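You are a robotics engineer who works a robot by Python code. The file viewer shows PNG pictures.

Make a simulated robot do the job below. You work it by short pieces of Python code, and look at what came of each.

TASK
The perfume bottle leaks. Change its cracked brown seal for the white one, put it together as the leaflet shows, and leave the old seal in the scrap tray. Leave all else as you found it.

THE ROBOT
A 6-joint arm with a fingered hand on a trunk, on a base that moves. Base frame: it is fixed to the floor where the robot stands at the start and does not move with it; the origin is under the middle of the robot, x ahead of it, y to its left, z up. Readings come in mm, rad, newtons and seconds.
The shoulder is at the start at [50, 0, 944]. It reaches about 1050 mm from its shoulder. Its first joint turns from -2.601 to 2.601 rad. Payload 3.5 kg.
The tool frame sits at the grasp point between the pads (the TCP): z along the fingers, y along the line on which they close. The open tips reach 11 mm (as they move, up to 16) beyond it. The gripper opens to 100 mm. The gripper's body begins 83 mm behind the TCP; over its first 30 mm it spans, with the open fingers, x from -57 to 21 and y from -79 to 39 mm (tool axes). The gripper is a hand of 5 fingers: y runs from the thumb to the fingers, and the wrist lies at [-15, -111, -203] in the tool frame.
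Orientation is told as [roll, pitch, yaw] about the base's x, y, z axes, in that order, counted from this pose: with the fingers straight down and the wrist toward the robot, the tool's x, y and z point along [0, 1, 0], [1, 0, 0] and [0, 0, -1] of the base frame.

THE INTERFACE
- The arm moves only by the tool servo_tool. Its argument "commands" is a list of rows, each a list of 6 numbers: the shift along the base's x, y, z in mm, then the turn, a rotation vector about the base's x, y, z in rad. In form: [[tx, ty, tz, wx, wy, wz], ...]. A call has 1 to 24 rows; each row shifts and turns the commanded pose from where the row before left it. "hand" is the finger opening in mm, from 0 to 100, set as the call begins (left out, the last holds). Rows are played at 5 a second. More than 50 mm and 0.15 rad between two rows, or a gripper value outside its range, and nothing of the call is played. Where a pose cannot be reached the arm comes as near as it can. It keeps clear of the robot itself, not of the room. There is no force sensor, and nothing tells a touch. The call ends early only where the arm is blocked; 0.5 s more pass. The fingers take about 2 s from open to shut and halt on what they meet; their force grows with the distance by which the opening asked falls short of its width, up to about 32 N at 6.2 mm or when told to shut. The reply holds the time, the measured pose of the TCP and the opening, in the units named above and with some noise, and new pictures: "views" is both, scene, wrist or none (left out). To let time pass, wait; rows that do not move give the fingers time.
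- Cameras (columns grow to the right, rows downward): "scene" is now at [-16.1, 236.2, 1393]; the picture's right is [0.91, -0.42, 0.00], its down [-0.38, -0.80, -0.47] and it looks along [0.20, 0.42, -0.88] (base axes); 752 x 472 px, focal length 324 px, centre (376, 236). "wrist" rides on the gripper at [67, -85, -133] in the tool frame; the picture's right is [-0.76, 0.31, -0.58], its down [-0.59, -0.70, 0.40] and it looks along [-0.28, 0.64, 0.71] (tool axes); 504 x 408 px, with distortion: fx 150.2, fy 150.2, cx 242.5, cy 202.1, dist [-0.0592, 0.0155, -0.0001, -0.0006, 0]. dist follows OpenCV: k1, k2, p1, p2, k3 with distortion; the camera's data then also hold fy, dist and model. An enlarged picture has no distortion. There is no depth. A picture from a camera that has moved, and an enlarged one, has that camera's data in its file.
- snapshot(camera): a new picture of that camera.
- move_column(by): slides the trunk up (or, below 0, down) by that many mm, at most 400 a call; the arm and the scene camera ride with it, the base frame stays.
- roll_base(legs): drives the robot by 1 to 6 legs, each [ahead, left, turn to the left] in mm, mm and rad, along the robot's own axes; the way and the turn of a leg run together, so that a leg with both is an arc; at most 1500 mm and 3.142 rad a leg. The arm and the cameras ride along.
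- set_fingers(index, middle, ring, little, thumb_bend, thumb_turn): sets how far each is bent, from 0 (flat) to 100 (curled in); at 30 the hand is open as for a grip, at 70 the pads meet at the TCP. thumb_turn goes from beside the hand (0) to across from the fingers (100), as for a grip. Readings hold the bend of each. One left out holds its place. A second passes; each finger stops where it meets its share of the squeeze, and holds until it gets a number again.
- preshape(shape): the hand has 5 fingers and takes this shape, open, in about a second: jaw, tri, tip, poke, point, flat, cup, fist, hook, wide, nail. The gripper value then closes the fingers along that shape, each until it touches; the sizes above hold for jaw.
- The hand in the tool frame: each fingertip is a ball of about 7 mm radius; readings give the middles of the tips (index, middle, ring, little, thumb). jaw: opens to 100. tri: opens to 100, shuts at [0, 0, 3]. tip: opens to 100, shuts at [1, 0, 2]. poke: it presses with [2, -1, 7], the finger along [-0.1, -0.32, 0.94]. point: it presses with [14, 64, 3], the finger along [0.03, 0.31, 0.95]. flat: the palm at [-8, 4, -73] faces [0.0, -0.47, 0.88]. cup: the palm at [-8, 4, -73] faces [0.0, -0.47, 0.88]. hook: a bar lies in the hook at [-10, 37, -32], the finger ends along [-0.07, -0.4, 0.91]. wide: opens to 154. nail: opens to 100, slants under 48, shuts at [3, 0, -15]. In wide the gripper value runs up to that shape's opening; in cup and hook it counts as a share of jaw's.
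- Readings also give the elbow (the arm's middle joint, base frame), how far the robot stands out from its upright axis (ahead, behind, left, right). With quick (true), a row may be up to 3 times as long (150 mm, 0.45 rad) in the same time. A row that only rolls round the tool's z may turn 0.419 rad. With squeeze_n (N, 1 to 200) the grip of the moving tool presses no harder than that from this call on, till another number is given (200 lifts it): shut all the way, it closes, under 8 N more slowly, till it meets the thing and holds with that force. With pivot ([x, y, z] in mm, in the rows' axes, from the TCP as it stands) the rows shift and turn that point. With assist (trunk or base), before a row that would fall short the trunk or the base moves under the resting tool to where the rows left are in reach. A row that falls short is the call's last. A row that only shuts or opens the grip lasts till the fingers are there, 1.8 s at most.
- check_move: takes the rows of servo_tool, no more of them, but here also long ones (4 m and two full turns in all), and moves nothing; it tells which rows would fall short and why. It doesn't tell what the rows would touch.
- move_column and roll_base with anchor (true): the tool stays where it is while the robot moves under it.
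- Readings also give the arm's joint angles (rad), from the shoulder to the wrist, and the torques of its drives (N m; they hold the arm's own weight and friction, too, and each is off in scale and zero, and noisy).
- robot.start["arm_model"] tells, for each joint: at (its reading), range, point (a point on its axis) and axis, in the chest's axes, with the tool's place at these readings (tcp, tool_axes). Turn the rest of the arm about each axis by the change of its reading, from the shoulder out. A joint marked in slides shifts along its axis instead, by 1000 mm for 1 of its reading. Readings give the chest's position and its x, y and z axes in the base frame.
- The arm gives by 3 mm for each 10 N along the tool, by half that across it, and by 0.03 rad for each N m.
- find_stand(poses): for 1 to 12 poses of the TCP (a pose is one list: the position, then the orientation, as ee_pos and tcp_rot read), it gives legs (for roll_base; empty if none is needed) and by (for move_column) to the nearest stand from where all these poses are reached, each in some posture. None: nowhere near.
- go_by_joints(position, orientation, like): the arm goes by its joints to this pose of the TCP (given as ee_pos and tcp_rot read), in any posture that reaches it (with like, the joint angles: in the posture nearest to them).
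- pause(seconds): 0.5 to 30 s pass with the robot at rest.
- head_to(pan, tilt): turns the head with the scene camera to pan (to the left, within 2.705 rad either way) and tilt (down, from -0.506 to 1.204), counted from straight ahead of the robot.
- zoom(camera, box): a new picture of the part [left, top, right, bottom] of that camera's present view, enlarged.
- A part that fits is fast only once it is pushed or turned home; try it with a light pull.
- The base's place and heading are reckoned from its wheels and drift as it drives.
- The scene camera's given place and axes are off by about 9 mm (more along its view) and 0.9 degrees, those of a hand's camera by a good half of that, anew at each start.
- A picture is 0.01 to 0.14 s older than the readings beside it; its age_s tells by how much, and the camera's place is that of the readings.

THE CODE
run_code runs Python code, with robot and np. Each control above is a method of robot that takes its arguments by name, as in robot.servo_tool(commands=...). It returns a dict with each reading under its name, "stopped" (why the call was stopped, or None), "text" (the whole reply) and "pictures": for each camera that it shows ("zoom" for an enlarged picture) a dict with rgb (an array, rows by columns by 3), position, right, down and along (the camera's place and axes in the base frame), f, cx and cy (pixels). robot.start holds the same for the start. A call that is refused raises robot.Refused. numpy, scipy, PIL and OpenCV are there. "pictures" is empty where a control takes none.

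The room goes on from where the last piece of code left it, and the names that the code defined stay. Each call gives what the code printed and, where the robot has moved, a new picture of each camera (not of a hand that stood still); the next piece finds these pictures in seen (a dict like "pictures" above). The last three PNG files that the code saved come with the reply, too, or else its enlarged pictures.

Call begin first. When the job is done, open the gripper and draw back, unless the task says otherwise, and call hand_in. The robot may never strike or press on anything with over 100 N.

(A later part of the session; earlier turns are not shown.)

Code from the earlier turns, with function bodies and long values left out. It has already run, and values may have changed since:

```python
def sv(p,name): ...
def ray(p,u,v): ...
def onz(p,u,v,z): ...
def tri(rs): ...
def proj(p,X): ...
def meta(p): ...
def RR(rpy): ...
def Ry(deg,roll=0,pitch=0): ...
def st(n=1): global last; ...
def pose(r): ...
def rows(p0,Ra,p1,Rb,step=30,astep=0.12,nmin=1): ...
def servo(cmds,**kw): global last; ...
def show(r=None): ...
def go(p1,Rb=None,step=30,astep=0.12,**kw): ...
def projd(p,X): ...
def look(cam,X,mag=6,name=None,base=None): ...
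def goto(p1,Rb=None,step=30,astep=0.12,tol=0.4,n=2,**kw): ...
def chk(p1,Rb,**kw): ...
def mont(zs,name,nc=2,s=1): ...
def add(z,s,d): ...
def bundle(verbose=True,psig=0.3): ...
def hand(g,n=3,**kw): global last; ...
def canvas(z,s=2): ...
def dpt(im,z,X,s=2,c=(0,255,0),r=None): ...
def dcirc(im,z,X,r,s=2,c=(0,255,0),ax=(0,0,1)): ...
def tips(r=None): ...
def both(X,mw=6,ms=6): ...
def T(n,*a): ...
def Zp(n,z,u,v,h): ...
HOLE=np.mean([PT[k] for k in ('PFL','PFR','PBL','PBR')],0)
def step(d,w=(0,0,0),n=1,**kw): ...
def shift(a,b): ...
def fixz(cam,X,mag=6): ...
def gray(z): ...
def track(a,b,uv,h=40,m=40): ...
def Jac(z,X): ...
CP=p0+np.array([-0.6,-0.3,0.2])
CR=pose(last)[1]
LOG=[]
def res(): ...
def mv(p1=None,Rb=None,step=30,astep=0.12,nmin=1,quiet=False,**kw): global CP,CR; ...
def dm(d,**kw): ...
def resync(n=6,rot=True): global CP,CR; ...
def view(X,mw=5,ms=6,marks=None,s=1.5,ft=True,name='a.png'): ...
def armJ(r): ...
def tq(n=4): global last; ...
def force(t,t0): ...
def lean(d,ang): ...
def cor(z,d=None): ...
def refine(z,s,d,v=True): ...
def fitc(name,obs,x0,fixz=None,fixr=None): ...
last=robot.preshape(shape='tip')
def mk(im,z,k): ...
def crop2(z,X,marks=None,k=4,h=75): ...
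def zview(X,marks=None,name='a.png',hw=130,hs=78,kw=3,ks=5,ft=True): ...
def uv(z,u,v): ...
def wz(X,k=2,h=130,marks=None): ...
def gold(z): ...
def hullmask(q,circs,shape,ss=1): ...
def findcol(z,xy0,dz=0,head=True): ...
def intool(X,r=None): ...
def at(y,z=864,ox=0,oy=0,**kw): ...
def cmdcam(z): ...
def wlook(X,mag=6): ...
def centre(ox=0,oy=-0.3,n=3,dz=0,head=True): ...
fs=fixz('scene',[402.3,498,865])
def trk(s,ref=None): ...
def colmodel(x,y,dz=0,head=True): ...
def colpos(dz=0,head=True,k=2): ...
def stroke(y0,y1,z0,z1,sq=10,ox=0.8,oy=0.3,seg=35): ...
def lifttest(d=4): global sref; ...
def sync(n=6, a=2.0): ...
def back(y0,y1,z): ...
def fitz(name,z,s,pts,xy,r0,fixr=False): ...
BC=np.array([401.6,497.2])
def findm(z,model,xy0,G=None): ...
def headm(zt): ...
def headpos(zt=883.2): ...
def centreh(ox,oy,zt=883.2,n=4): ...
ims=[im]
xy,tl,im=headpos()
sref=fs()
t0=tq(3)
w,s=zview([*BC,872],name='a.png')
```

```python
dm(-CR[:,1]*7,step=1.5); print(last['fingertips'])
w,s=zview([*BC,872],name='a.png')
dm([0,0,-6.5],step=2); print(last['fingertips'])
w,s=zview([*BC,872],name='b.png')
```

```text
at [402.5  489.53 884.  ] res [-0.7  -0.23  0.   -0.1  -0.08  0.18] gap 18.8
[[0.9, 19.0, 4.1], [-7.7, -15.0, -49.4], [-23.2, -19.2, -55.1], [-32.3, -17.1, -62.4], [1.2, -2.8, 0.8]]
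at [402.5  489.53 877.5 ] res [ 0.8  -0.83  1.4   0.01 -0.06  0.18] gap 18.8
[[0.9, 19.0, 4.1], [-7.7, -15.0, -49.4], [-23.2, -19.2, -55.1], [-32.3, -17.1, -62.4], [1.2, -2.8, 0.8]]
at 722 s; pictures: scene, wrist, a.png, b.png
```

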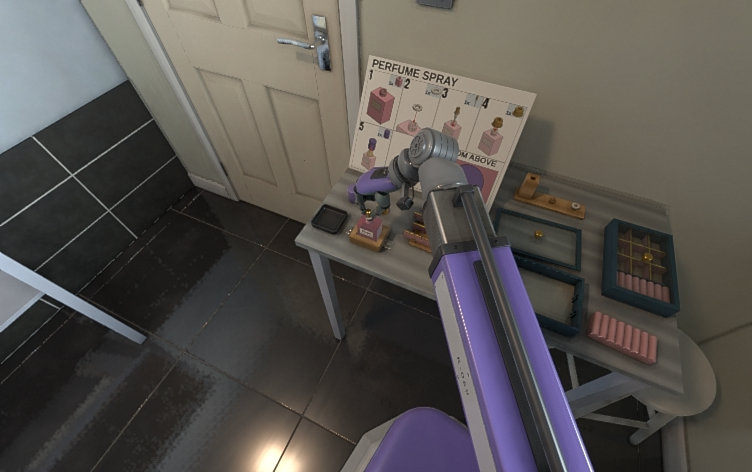

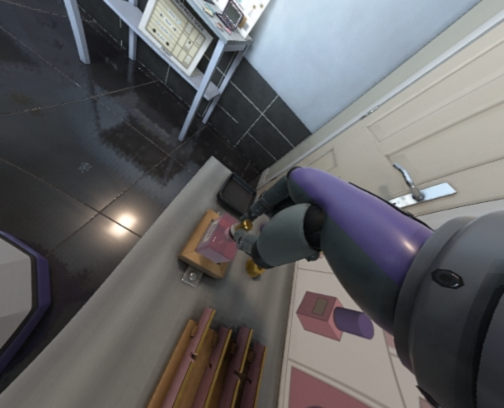

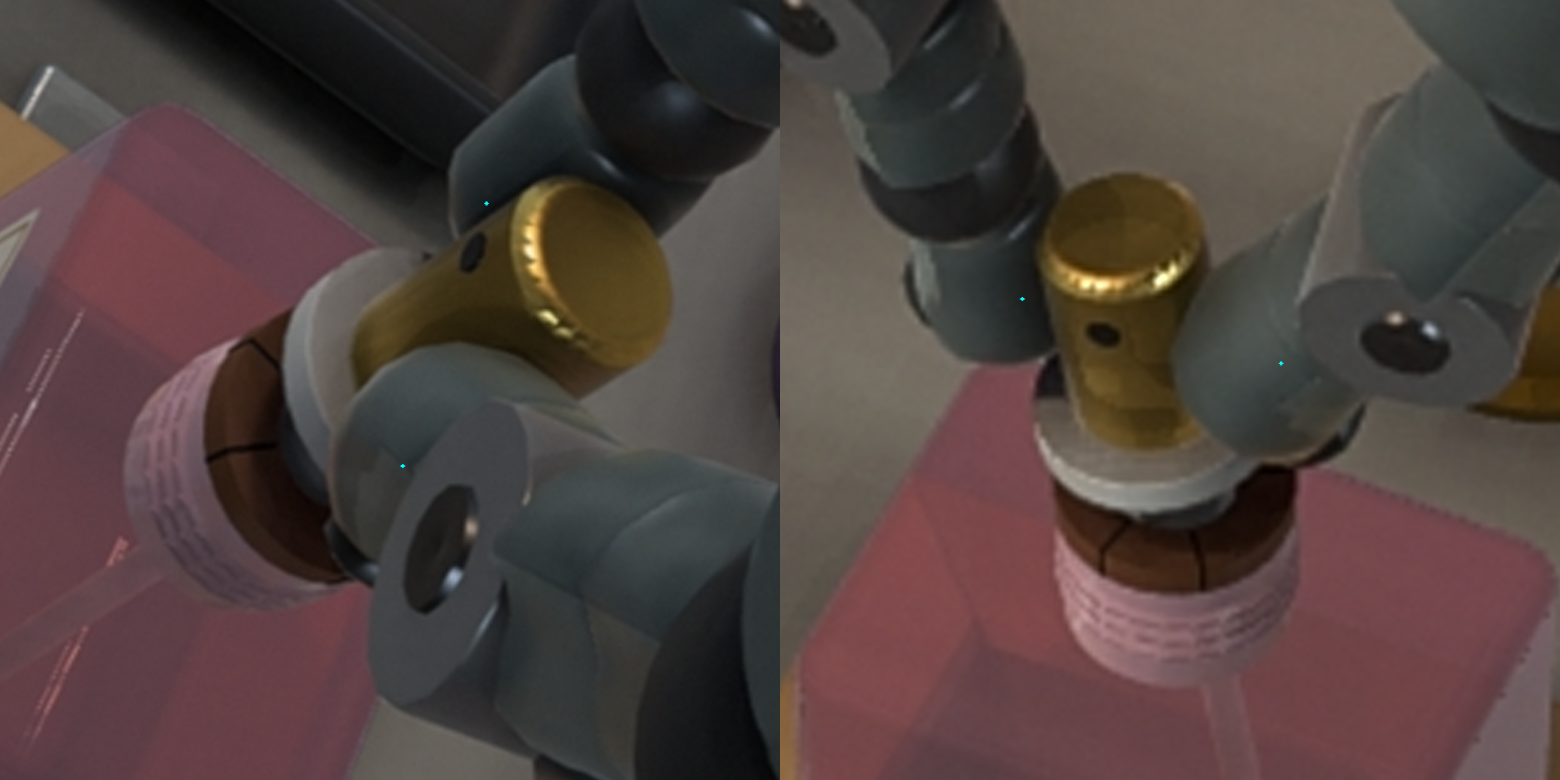

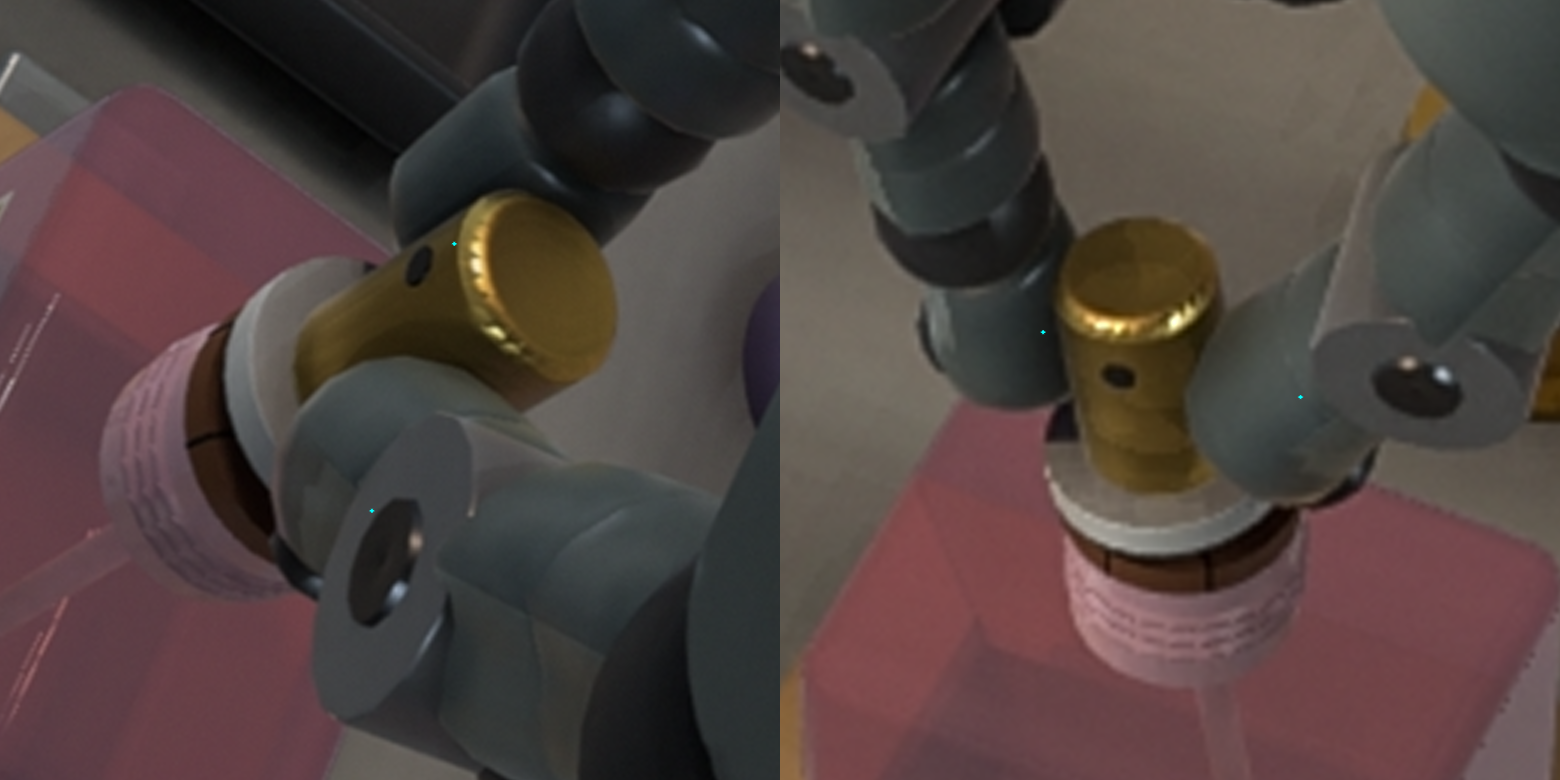

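```python
hand(40,3); w,s=zview([*BC,872],name='a.png',ft=False)
dm(CR[:,1]*5+[0,0,10],step=4); mv([*BC,920])
def course(g0,g1,sq,n=10):
    hand(g0,4,squeeze_n=200); st(); o=[]; t=last['time']
    for i in range(n):
        r=robot.servo_tool(commands=[[0,0,0.05*(-1)**i,0,0,0]],**({'hand':g1,'squeeze_n':sq} if i==0 else {}))
        o.append((round(r['time']-t,1),r['fingertips'][0][1],r['fingertips'][4][1]))
    st(); print(g0,g1,sq,o)
course(34,0,7,6);course(34,0,3,6);course(34,0,10,6);course(34,16,5,6)
```

```text
at [401.54 494.43 887.5 ] res [ 0.36  0.77  0.3  -0.1  -0.08  0.24] gap 38.0
at [401.6 497.2 920. ] res [ 0.6  -0.7   0.8  -0.1  -0.08  0.18] gap 38.0
34 0 7 [(5.6, 10.2, -9.5), (6.4, 5.5, -9.5), (7.1, 3.3, -7.7), (7.9, 3.3, -6.7), (8.3, 3.3, -6.7), (8.6, 3.3, -6.7)]
34 0 3 [(5.6, 5.2, -7.2), (6.3, 7.8, -6.3), (7.1, 10.4, -6.3), (7.9, 10.3, -8.9), (8.6, 6.5, -8.9), (9.4, 5.2, -7.6)]
34 0 10 [(5.2, 2.3, -7.5), (6.0, 3.0, -7.5), (6.7, 3.5, -5.2), (7.5, 3.5, -5.2), (7.9, 3.5, -5.2), (8.1, 3.5, -5.2)]
34 16 5 [(1.4, 13.9, -14.4), (2.1, 13.9, -16.1), (2.7, 14.9, -16.1), (3.0, 14.9, -16.1), (3.3, 14.9, -16.1), (3.6, 14.9, -16.1)]
at 775 s; pictures: scene, wrist, a.png
```

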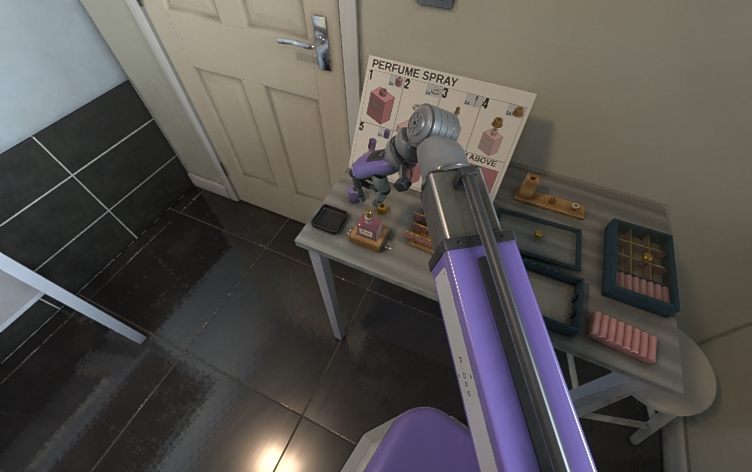

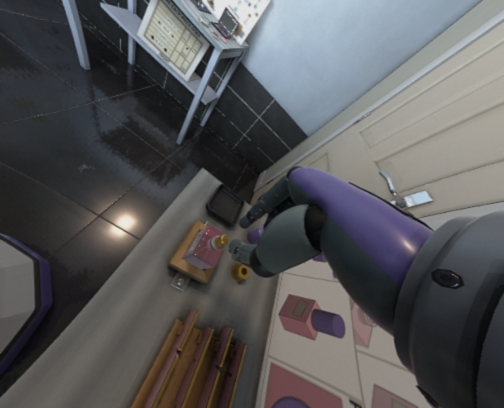

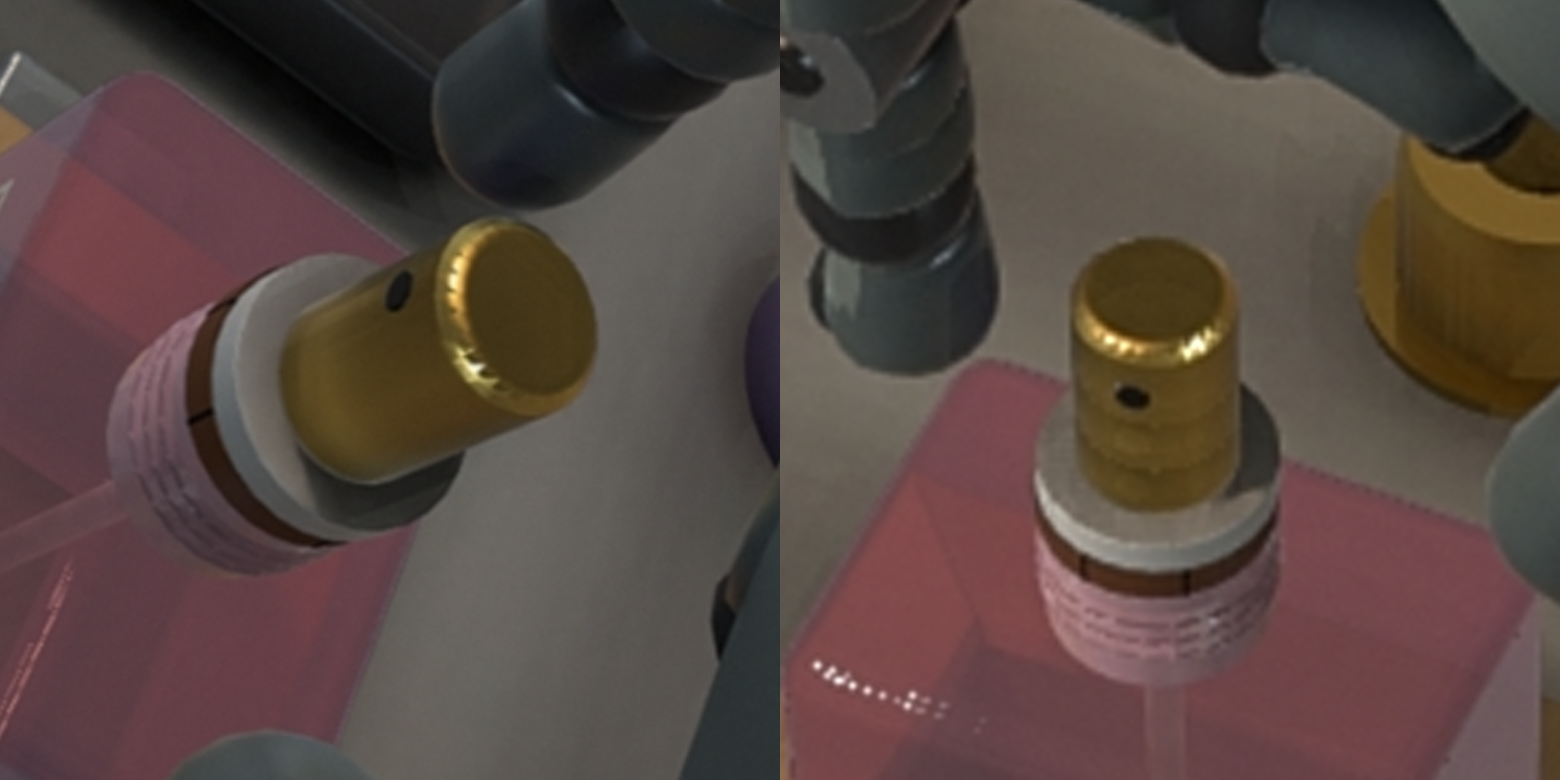

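```python
hand(30,2,squeeze_n=10); LOG.clear()
BC=np.array([400.8,497.8])
for z in (905,898,892,886,881,878): mv([*BC,z],quiet=True)
resync(6); mv([*BC,878],Ry(101))
im=centreh(0.5,1.1); ims=[im]
hand(11,2,squeeze_n=10); print(last['finger_gap'],last['fingertips']); hand(11,3); print(last['finger_gap'],last['fingertips'])
xy,tl,im=headpos(); print(xy,tl); ims.append(im); mont(ims,'b.png',2)
w,s=zview([*BC,872],name='a.png')
```

```text
resync [ 0.58  0.23  0.42 -0.1  -0.08  0.18]
at [400.8 497.8 878. ] res [ 0.2  -0.1  -0.1   0.26  0.17  0.3 ] gap 25.3
head [399.95 498.15] [0.77 0.51]
head [400.18 498.29] [0.3  1.08]
9.5 [[0.8, 11.7, 3.1], [-9.2, -13.6, -36.8], [-23.2, -18.2, -45.8], [-31.1, -16.2, -54.4], [-0.4, -11.5, 2.1]]
10.8 [[0.4, 13.1, 2.8], [-8.0, -14.0, -37.2], [-23.2, -18.2, -45.8], [-31.4, -17.4, -53.1], [0.1, -13.7, 3.5]]
[400.18 499.29] [0.11 2.06]
at 787 s; pictures: scene, wrist, b.png, a.png
```

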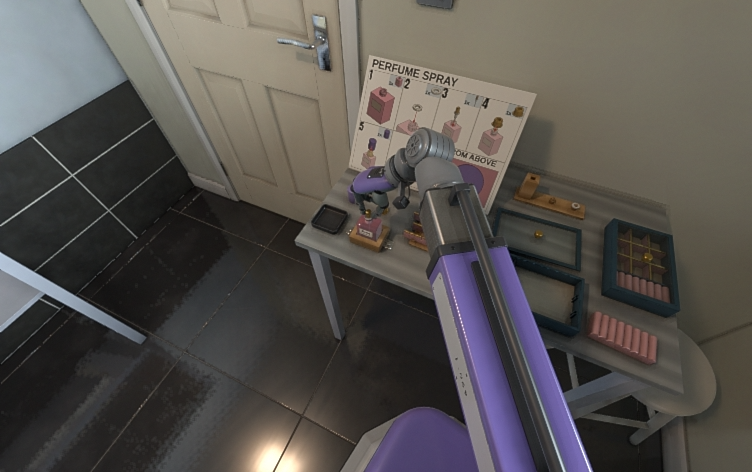

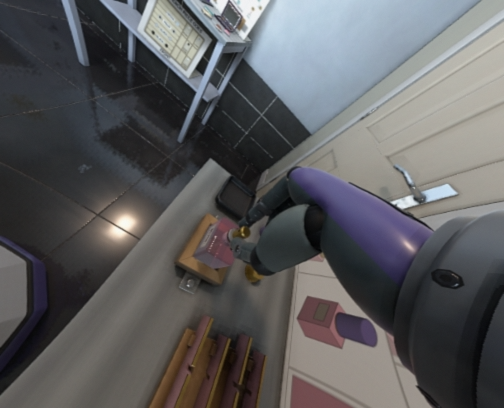

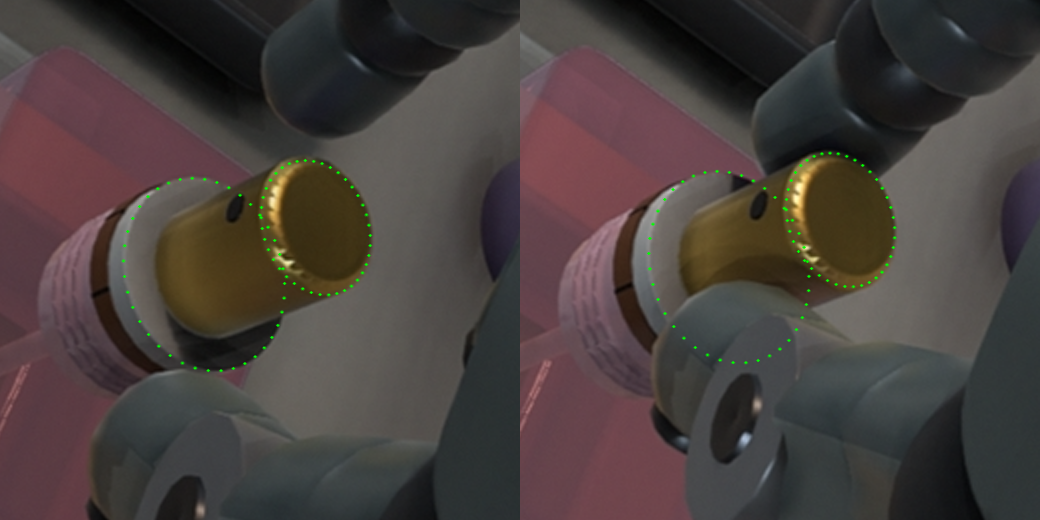

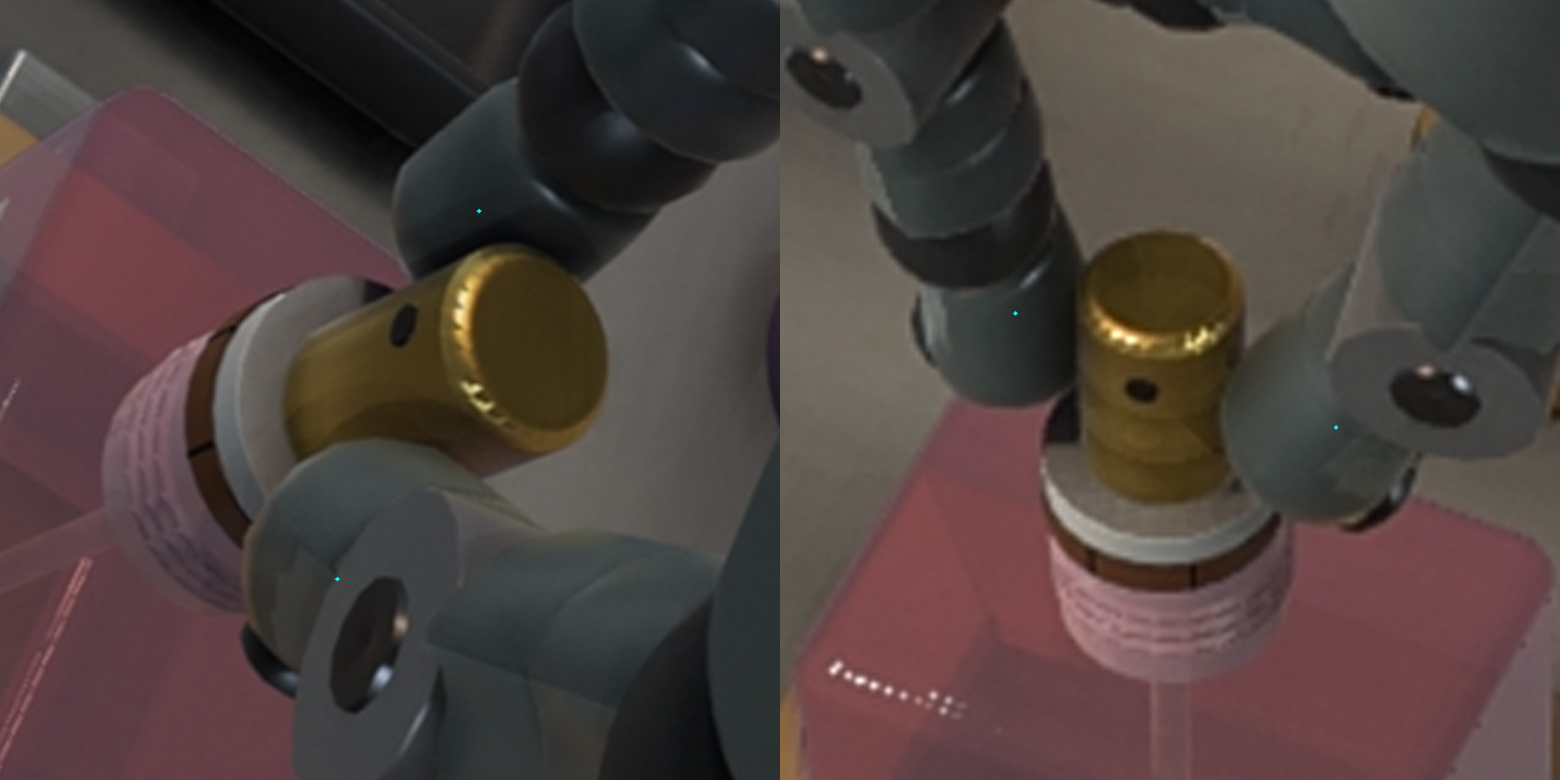

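```python
dm(-CR[:,1]*0.7,quiet=True)
ims=[]
for d in (5,6,8,12,15,12):
    dm([0,0,d],step=2.5,quiet=True); s=fs(); print(CP[2],track(sref,s,(360,325),22,20),res()[:3],last['fingertips'][0],last['fingertips'][4]); ims.append(s['rgb'][60:350,270:480])
mont(ims,'a.png',3,2.4)
```

```text
883.0 [3.61 2.96] [ 0.79 -0.01  0.5 ] [1.8, 11.2, 3.1] [0.5, -11.9, 2.9]
889.0 [3.58 2.97] [-1.01 -1.31  0.6 ] [1.2, 12.7, 3.0] [0.4, -12.8, 2.9]
897.0 [3.59 2.96] [ 0.09 -0.11  1.2 ] [1.2, 12.7, 3.0] [0.4, -12.8, 2.9]
909.0 [3.54 2.98] [ 0.39 -1.11  0.  ] [1.2, 12.7, 3.0] [0.4, -12.8, 2.9]
924.0 [3.58 2.98] [ 0.89 -0.51  0.1 ] [1.2, 12.7, 3.0] [0.4, -12.8, 2.9]
936.0 [3.58 2.97] [0.29 0.49 0.8 ] [1.2, 12.7, 3.0] [0.4, -12.8, 2.9]
at 796 s; pictures: scene, wrist, a.png
```

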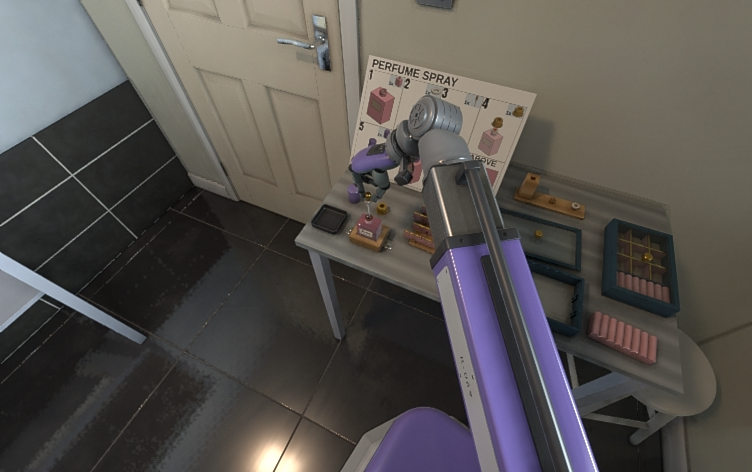

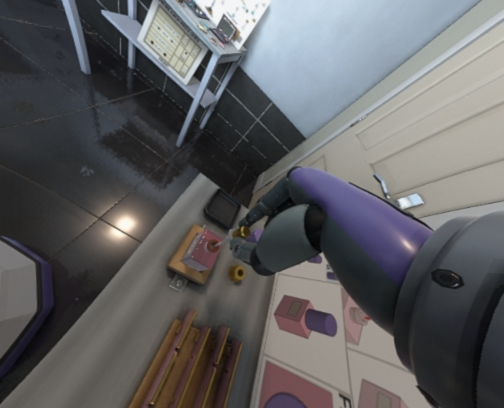

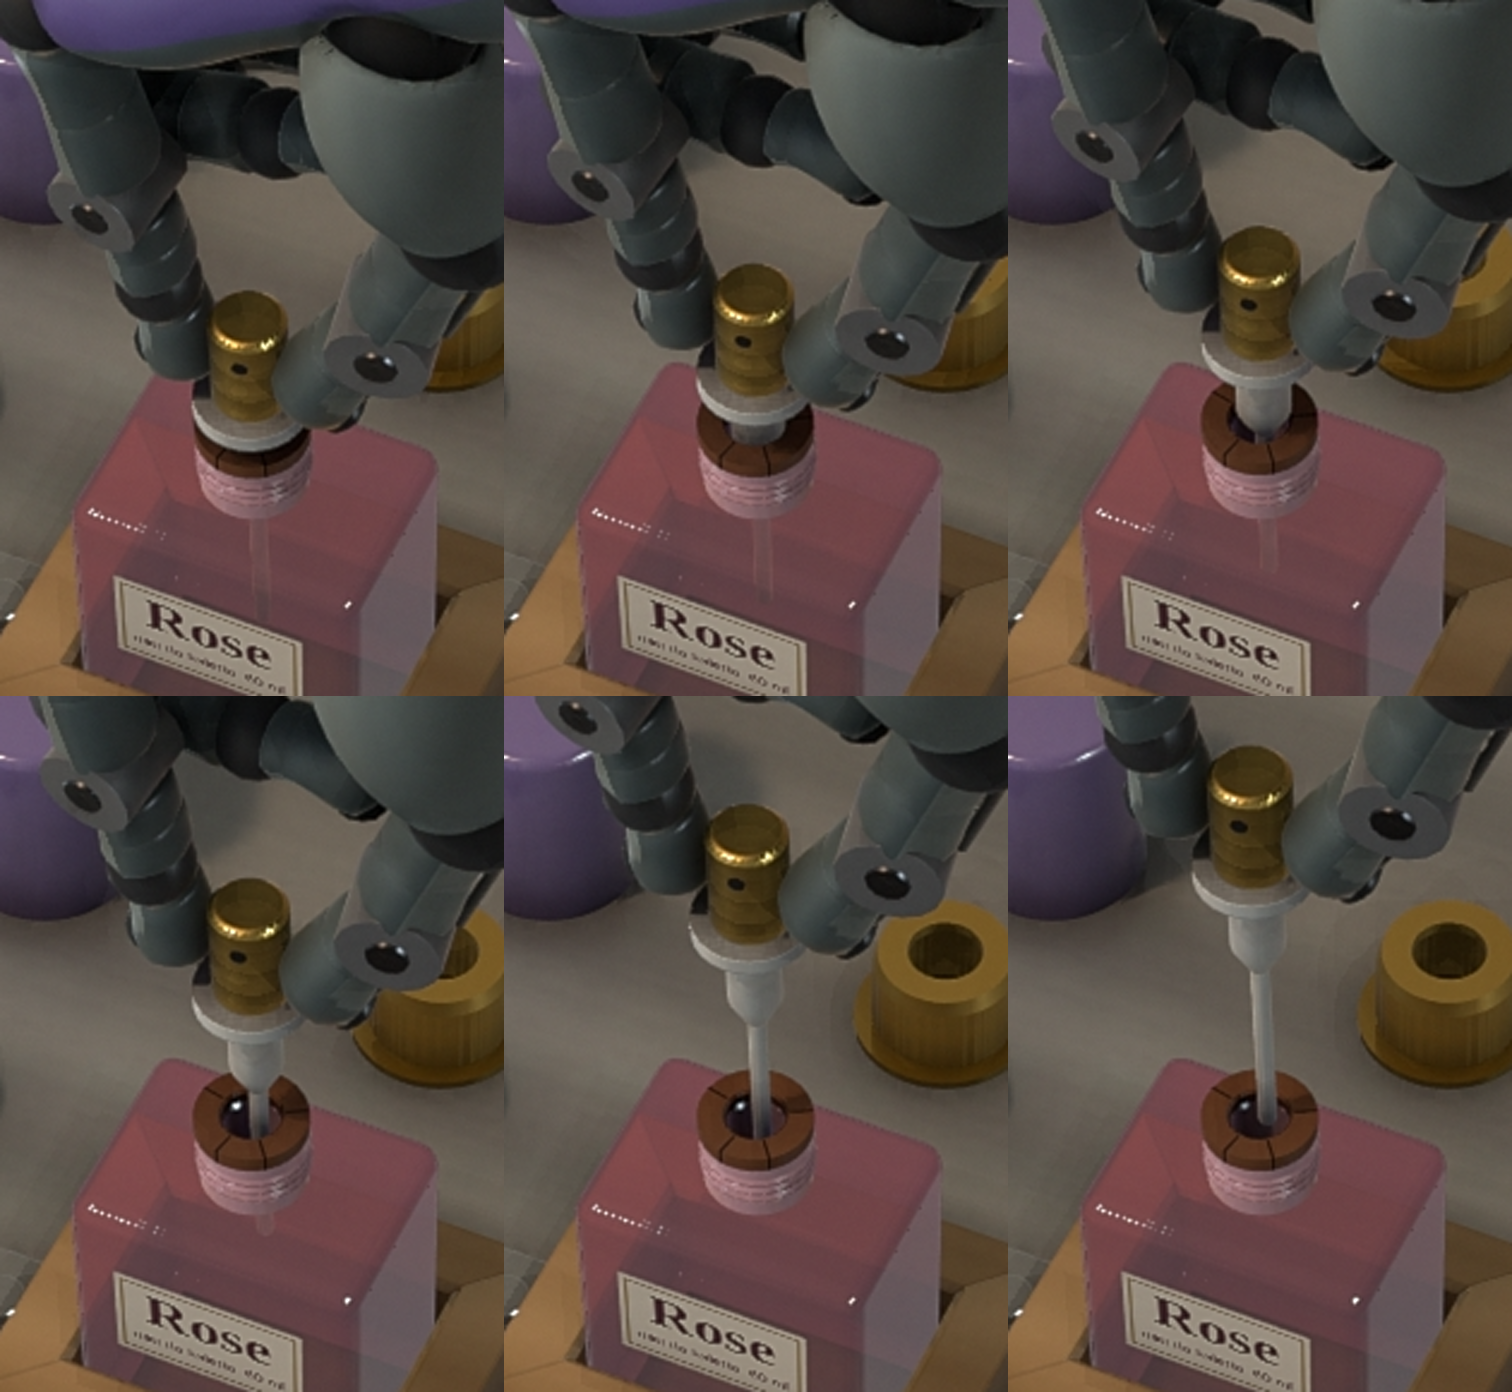

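```python
dm([0,0,26],step=6,quiet=True)
mv([580,270,965],Ry(60),step=20,astep=0.08)
robot.head_to(pan=0.1,tilt=0.8)
LOG.clear()
HP=np.array([766.0,232.5])
PO=np.array([0.2,2.0])
def overp(xy,z,R,off=PO,**kw): return mv(np.r_[xy,z]-R[:,0]*off[0]-R[:,1]*off[1],R,**kw)
mv([700,215,960],step=20); mv([735,222,955],step=15)
for z in (950,946,942): overp(HP,z,Ry(60),step=12)
print(last['finger_gap'],last['fingertips'])
w=look('wrist',[*HP,870],4); s=look('scene',[*HP,890],6)
mont([w],'a.png',1,2);mont([s],'b.png',1,2)
```

```text
at [580. 270. 965.] res [-0.9   1.    1.    0.54  0.48 -0.01] gap 10.9
at [700. 215. 960.] res [-0.4  -1.1  -0.9   0.44  0.08  0.1 ] gap 10.9
at [735. 222. 955.] res [-1.4   0.   -0.6   0.44  0.08  0.1 ] gap 10.9
at [765.17 230.67 950.  ] res [-0.37  1.33 -1.9   0.38 -0.02  0.1 ] gap 10.9
at [765.17 230.67 946.  ] res [-0.77 -0.47 -0.4   0.38 -0.02  0.1 ] gap 10.9
at [765.17 230.67 942.  ] res [-1.57  0.23 -0.5   0.38 -0.02  0.1 ] gap 10.9
10.9 [[1.2, 12.7, 3.0], [-8.2, -12.2, -33.7], [-25.0, -16.9, -42.0], [-33.7, -16.9, -49.1], [0.4, -12.8, 2.9]]
at 807 s; pictures: scene, wrist, a.png, b.png
```

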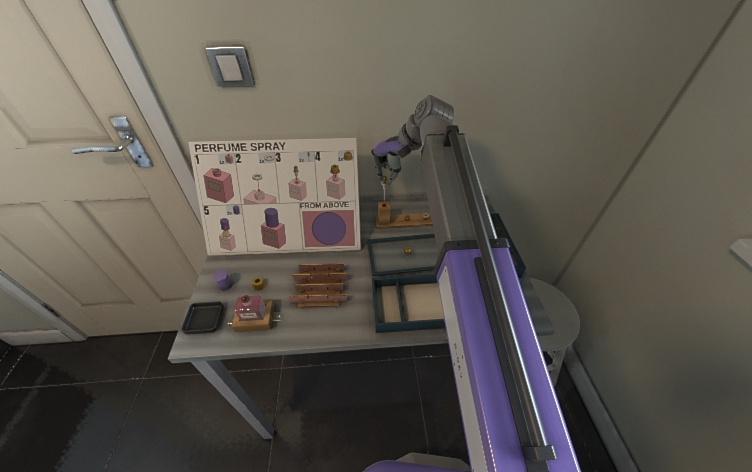

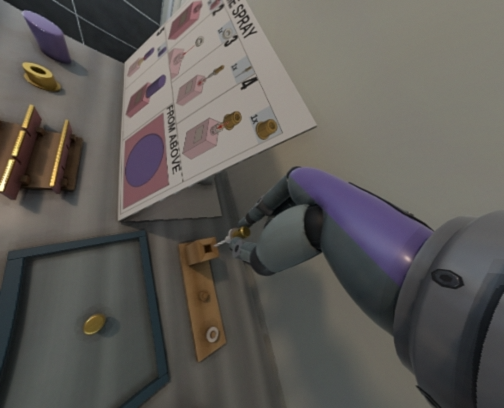

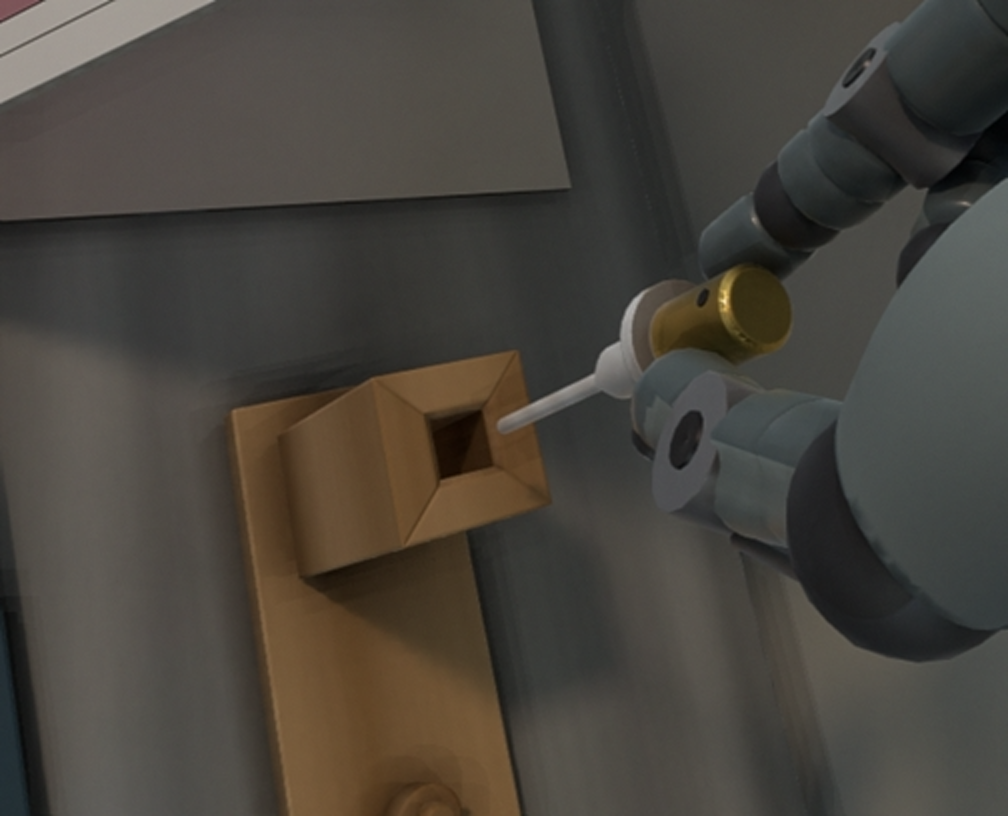

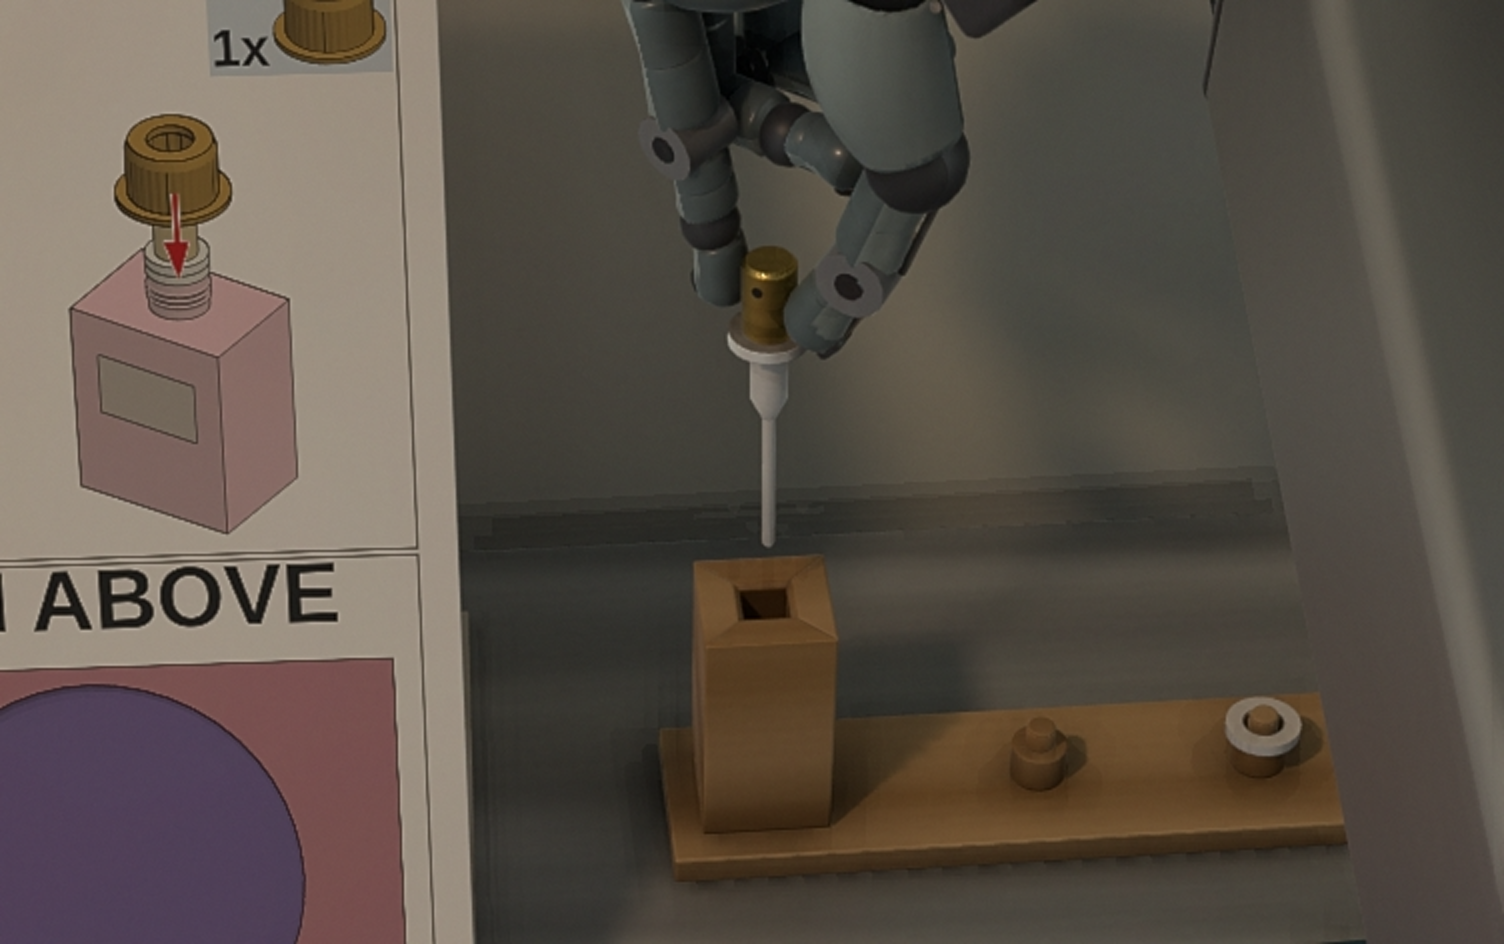

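```python
refine(w,2,dict(PFL=(375,378),PBL=(517,351),PBR=(551,502),PFR=(404,546),bFL=(231,410)))
refine(s,2,dict(PBL=(694,562),PBR=(824,556),PFR=(838,639),PFL=(702,646),peg1=(1041,726),seal=(1263,721),bFL=(674,863)))
tip=T('tip',(w,504/2,425/2),(s,768/2,541/2))
top=T('top',(w,758/2,306/2),(s,770/2,262/2))
nk=T('body end',(w,598/2,381/2),(s,768/2,416/2))
print('len',np.linalg.norm(top-tip),'dir',(top-tip)/np.linalg.norm(top-tip),HOLE)
Zp('tip@z',w,504/2,425/2,865);Zp('tip@z s',s,768/2,541/2,865)
Zp('top@z',w,758/2,306/2,947);Zp('top@z s',s,770/2,262/2,947)
```

```text
fix [-0.41 -0.98  0.04] [0.13 0.05 0.07] rms 0.5402360341896139
fix [-0.15  0.03 -0.39] [-0.02 -0.02  0.12] rms 0.752892106424127
tip [765.95 232.02 866.24] [0.3 0.3]
top [766.14 233.34 946.72] [0.6 0.6]
body end [764.67 232.39 904.37] [0. 0.]
len 80.492293024464 dir [0.   0.02 1.  ] [766.2  232.43 847.6 ]
tip@z [766.61 232.52 865.  ]
tip@z s [767.36 231.87 865.  ]
top@z [766.29 233.84 947.  ]
top@z s [765.19 232.77 947.  ]
at 807 s; pictures: none, as the robot has not moved
```

```python
fp=fixz('scene',[*HP,865]); ims=[]
dm([0.2,0,-20],step=5,quiet=True); ims.append(fp()['rgb'][60:360,290:470])
dm([0,0,-30],step=6,quiet=True); ims.append(fp()['rgb'][60:360,290:470])
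dm([0,0,-10],step=3,quiet=True); t0=tq(3); ims.append(fp()['rgb'][60:360,290:470])
for i in range(16):
    dm([0,0,-3 if i<4 else -1],quiet=True); F=force(tq(2),t0); print(CP[2],res()[:3],F[:3])
    if F[2]<-1.3 or CP[2]<=861.5: break
ims.append(fp()['rgb'][60:360,290:470]); mont(ims,'a.png',4,2.2)
w,s=zview([*HP,855],name='b.png',ft=False)
```

```text
879.0 [-0.27 -0.37  0.  ] [-0.13 -0.18  0.  ]
876.0 [-0.07  0.23 -0.6 ] [-0.21 -0.37  0.49]
873.0 [-0.47 -0.97  0.  ] [-0.31 -0.34  0.56]
870.0 [-1.47  0.13 -0.2 ] [-0.31 -0.46  0.69]
869.0 [-0.17 -0.27 -0.7 ] [-0.35 -0.37  0.64]
868.0 [-0.07  0.03  0.2 ] [-0.3  -0.19  0.08]
867.0 [-1.37  0.53  0.7 ] [-0.42 -0.36  0.36]
866.0 [-1.37  0.33  1.3 ] [-0.23 -0.31  0.21]
865.0 [-0.07 -0.87 -0.1 ] [-0.23 -0.11 -0.34]
864.0 [ 0.03 -1.67  0.  ] [-0.39 -0.49 -0.52]
863.0 [ 0.43 -2.07 -0.5 ] [-0.23 -0.01 -0.66]
862.0 [ 0.33 -2.27  0.3 ] [-0.33 -0.45 -0.43]
861.0 [-0.07 -1.27  0.7 ] [-0.39 -0.   -2.78]
at 826 s; pictures: scene, wrist, a.png, b.png
```

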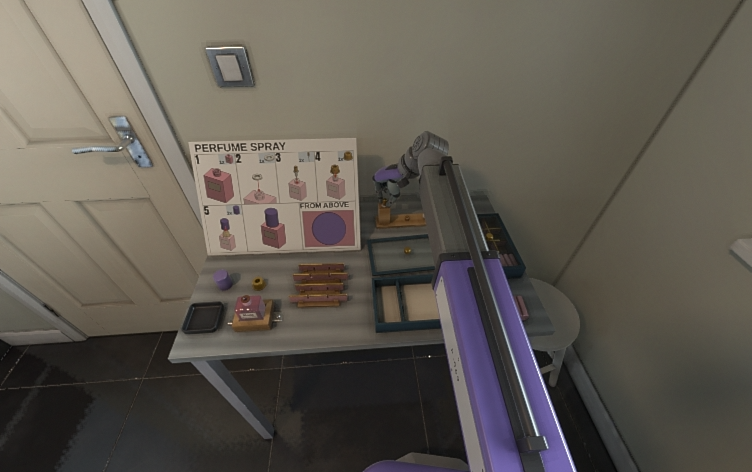

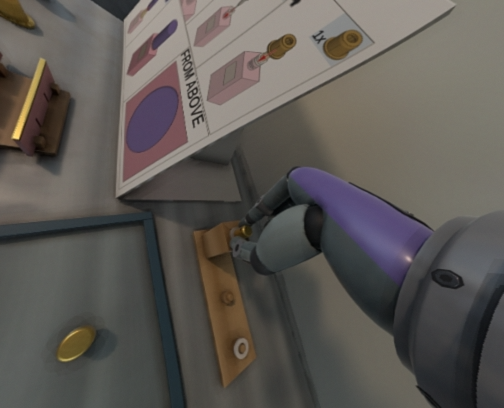

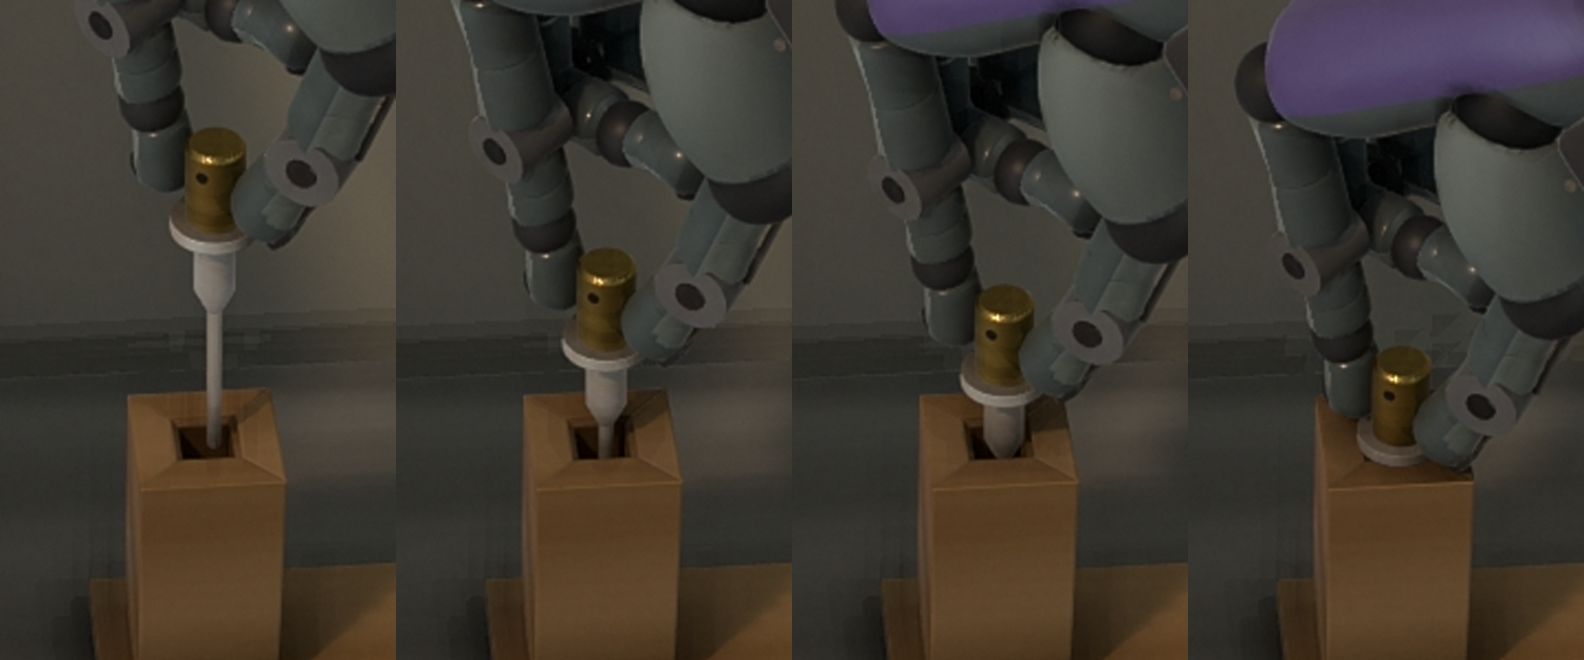

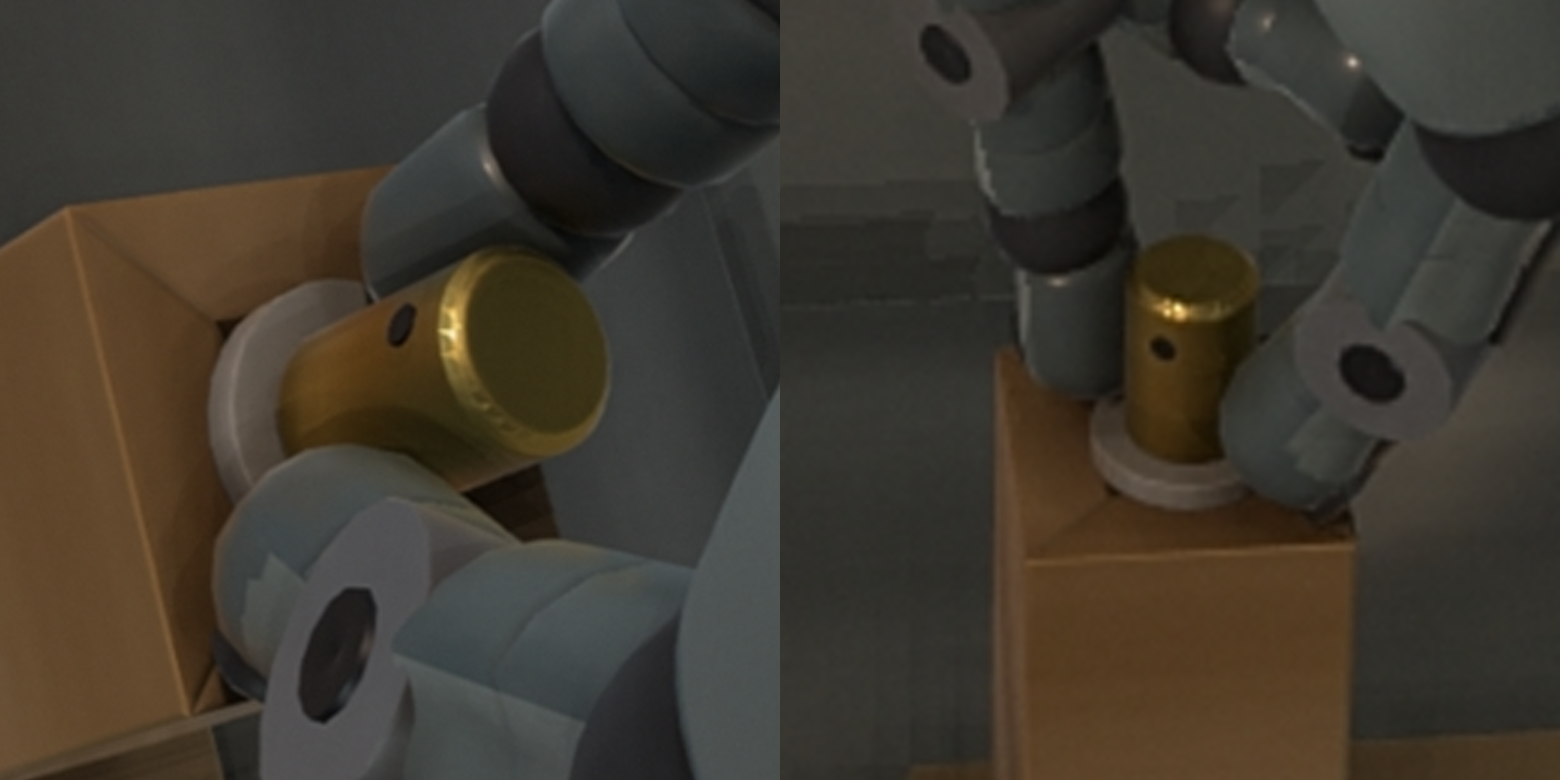

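```python
dm([0,0,0.8],quiet=True); PUMP_POSE=CP.copy(); hand(32,3)
dm([0,0,25],step=6,quiet=True); w,s=zview([*HP,860],name='c.png',ft=False)
mv([735,222,940],step=15,quiet=True); mv([580,270,950],quiet=True); mv([401,497.5,920],Ry(101)); robot.head_to(pan=0.6,tilt=0.95)
LOG.clear(); BC=np.array([400.8,497.8])
mv([*BC,895]); st(); A1=look('wrist',[401,498,840],4); A0=look('scene',[401,498,850],6)
mv([*BC,895],Ry(5)); st(); A2=look('wrist',[401,498,840],4)
mont([A1],'a.png',1,2);mont([A2],'b.png',1,2)
```

```text
at [401.  497.5 920. ] res [-1.7   1.8  -1.2   0.39  0.08 -0.22] gap 32.1
at [400.8 497.8 895. ] res [-0.8   1.8  -0.5   0.28  0.05 -0.22] gap 32.1
at [400.8 497.8 895. ] res [-0.2  -0.6   0.3   0.55 -0.41 -0.07] gap 32.1
at 842 s; pictures: scene, wrist, c.png, a.png, b.png
```

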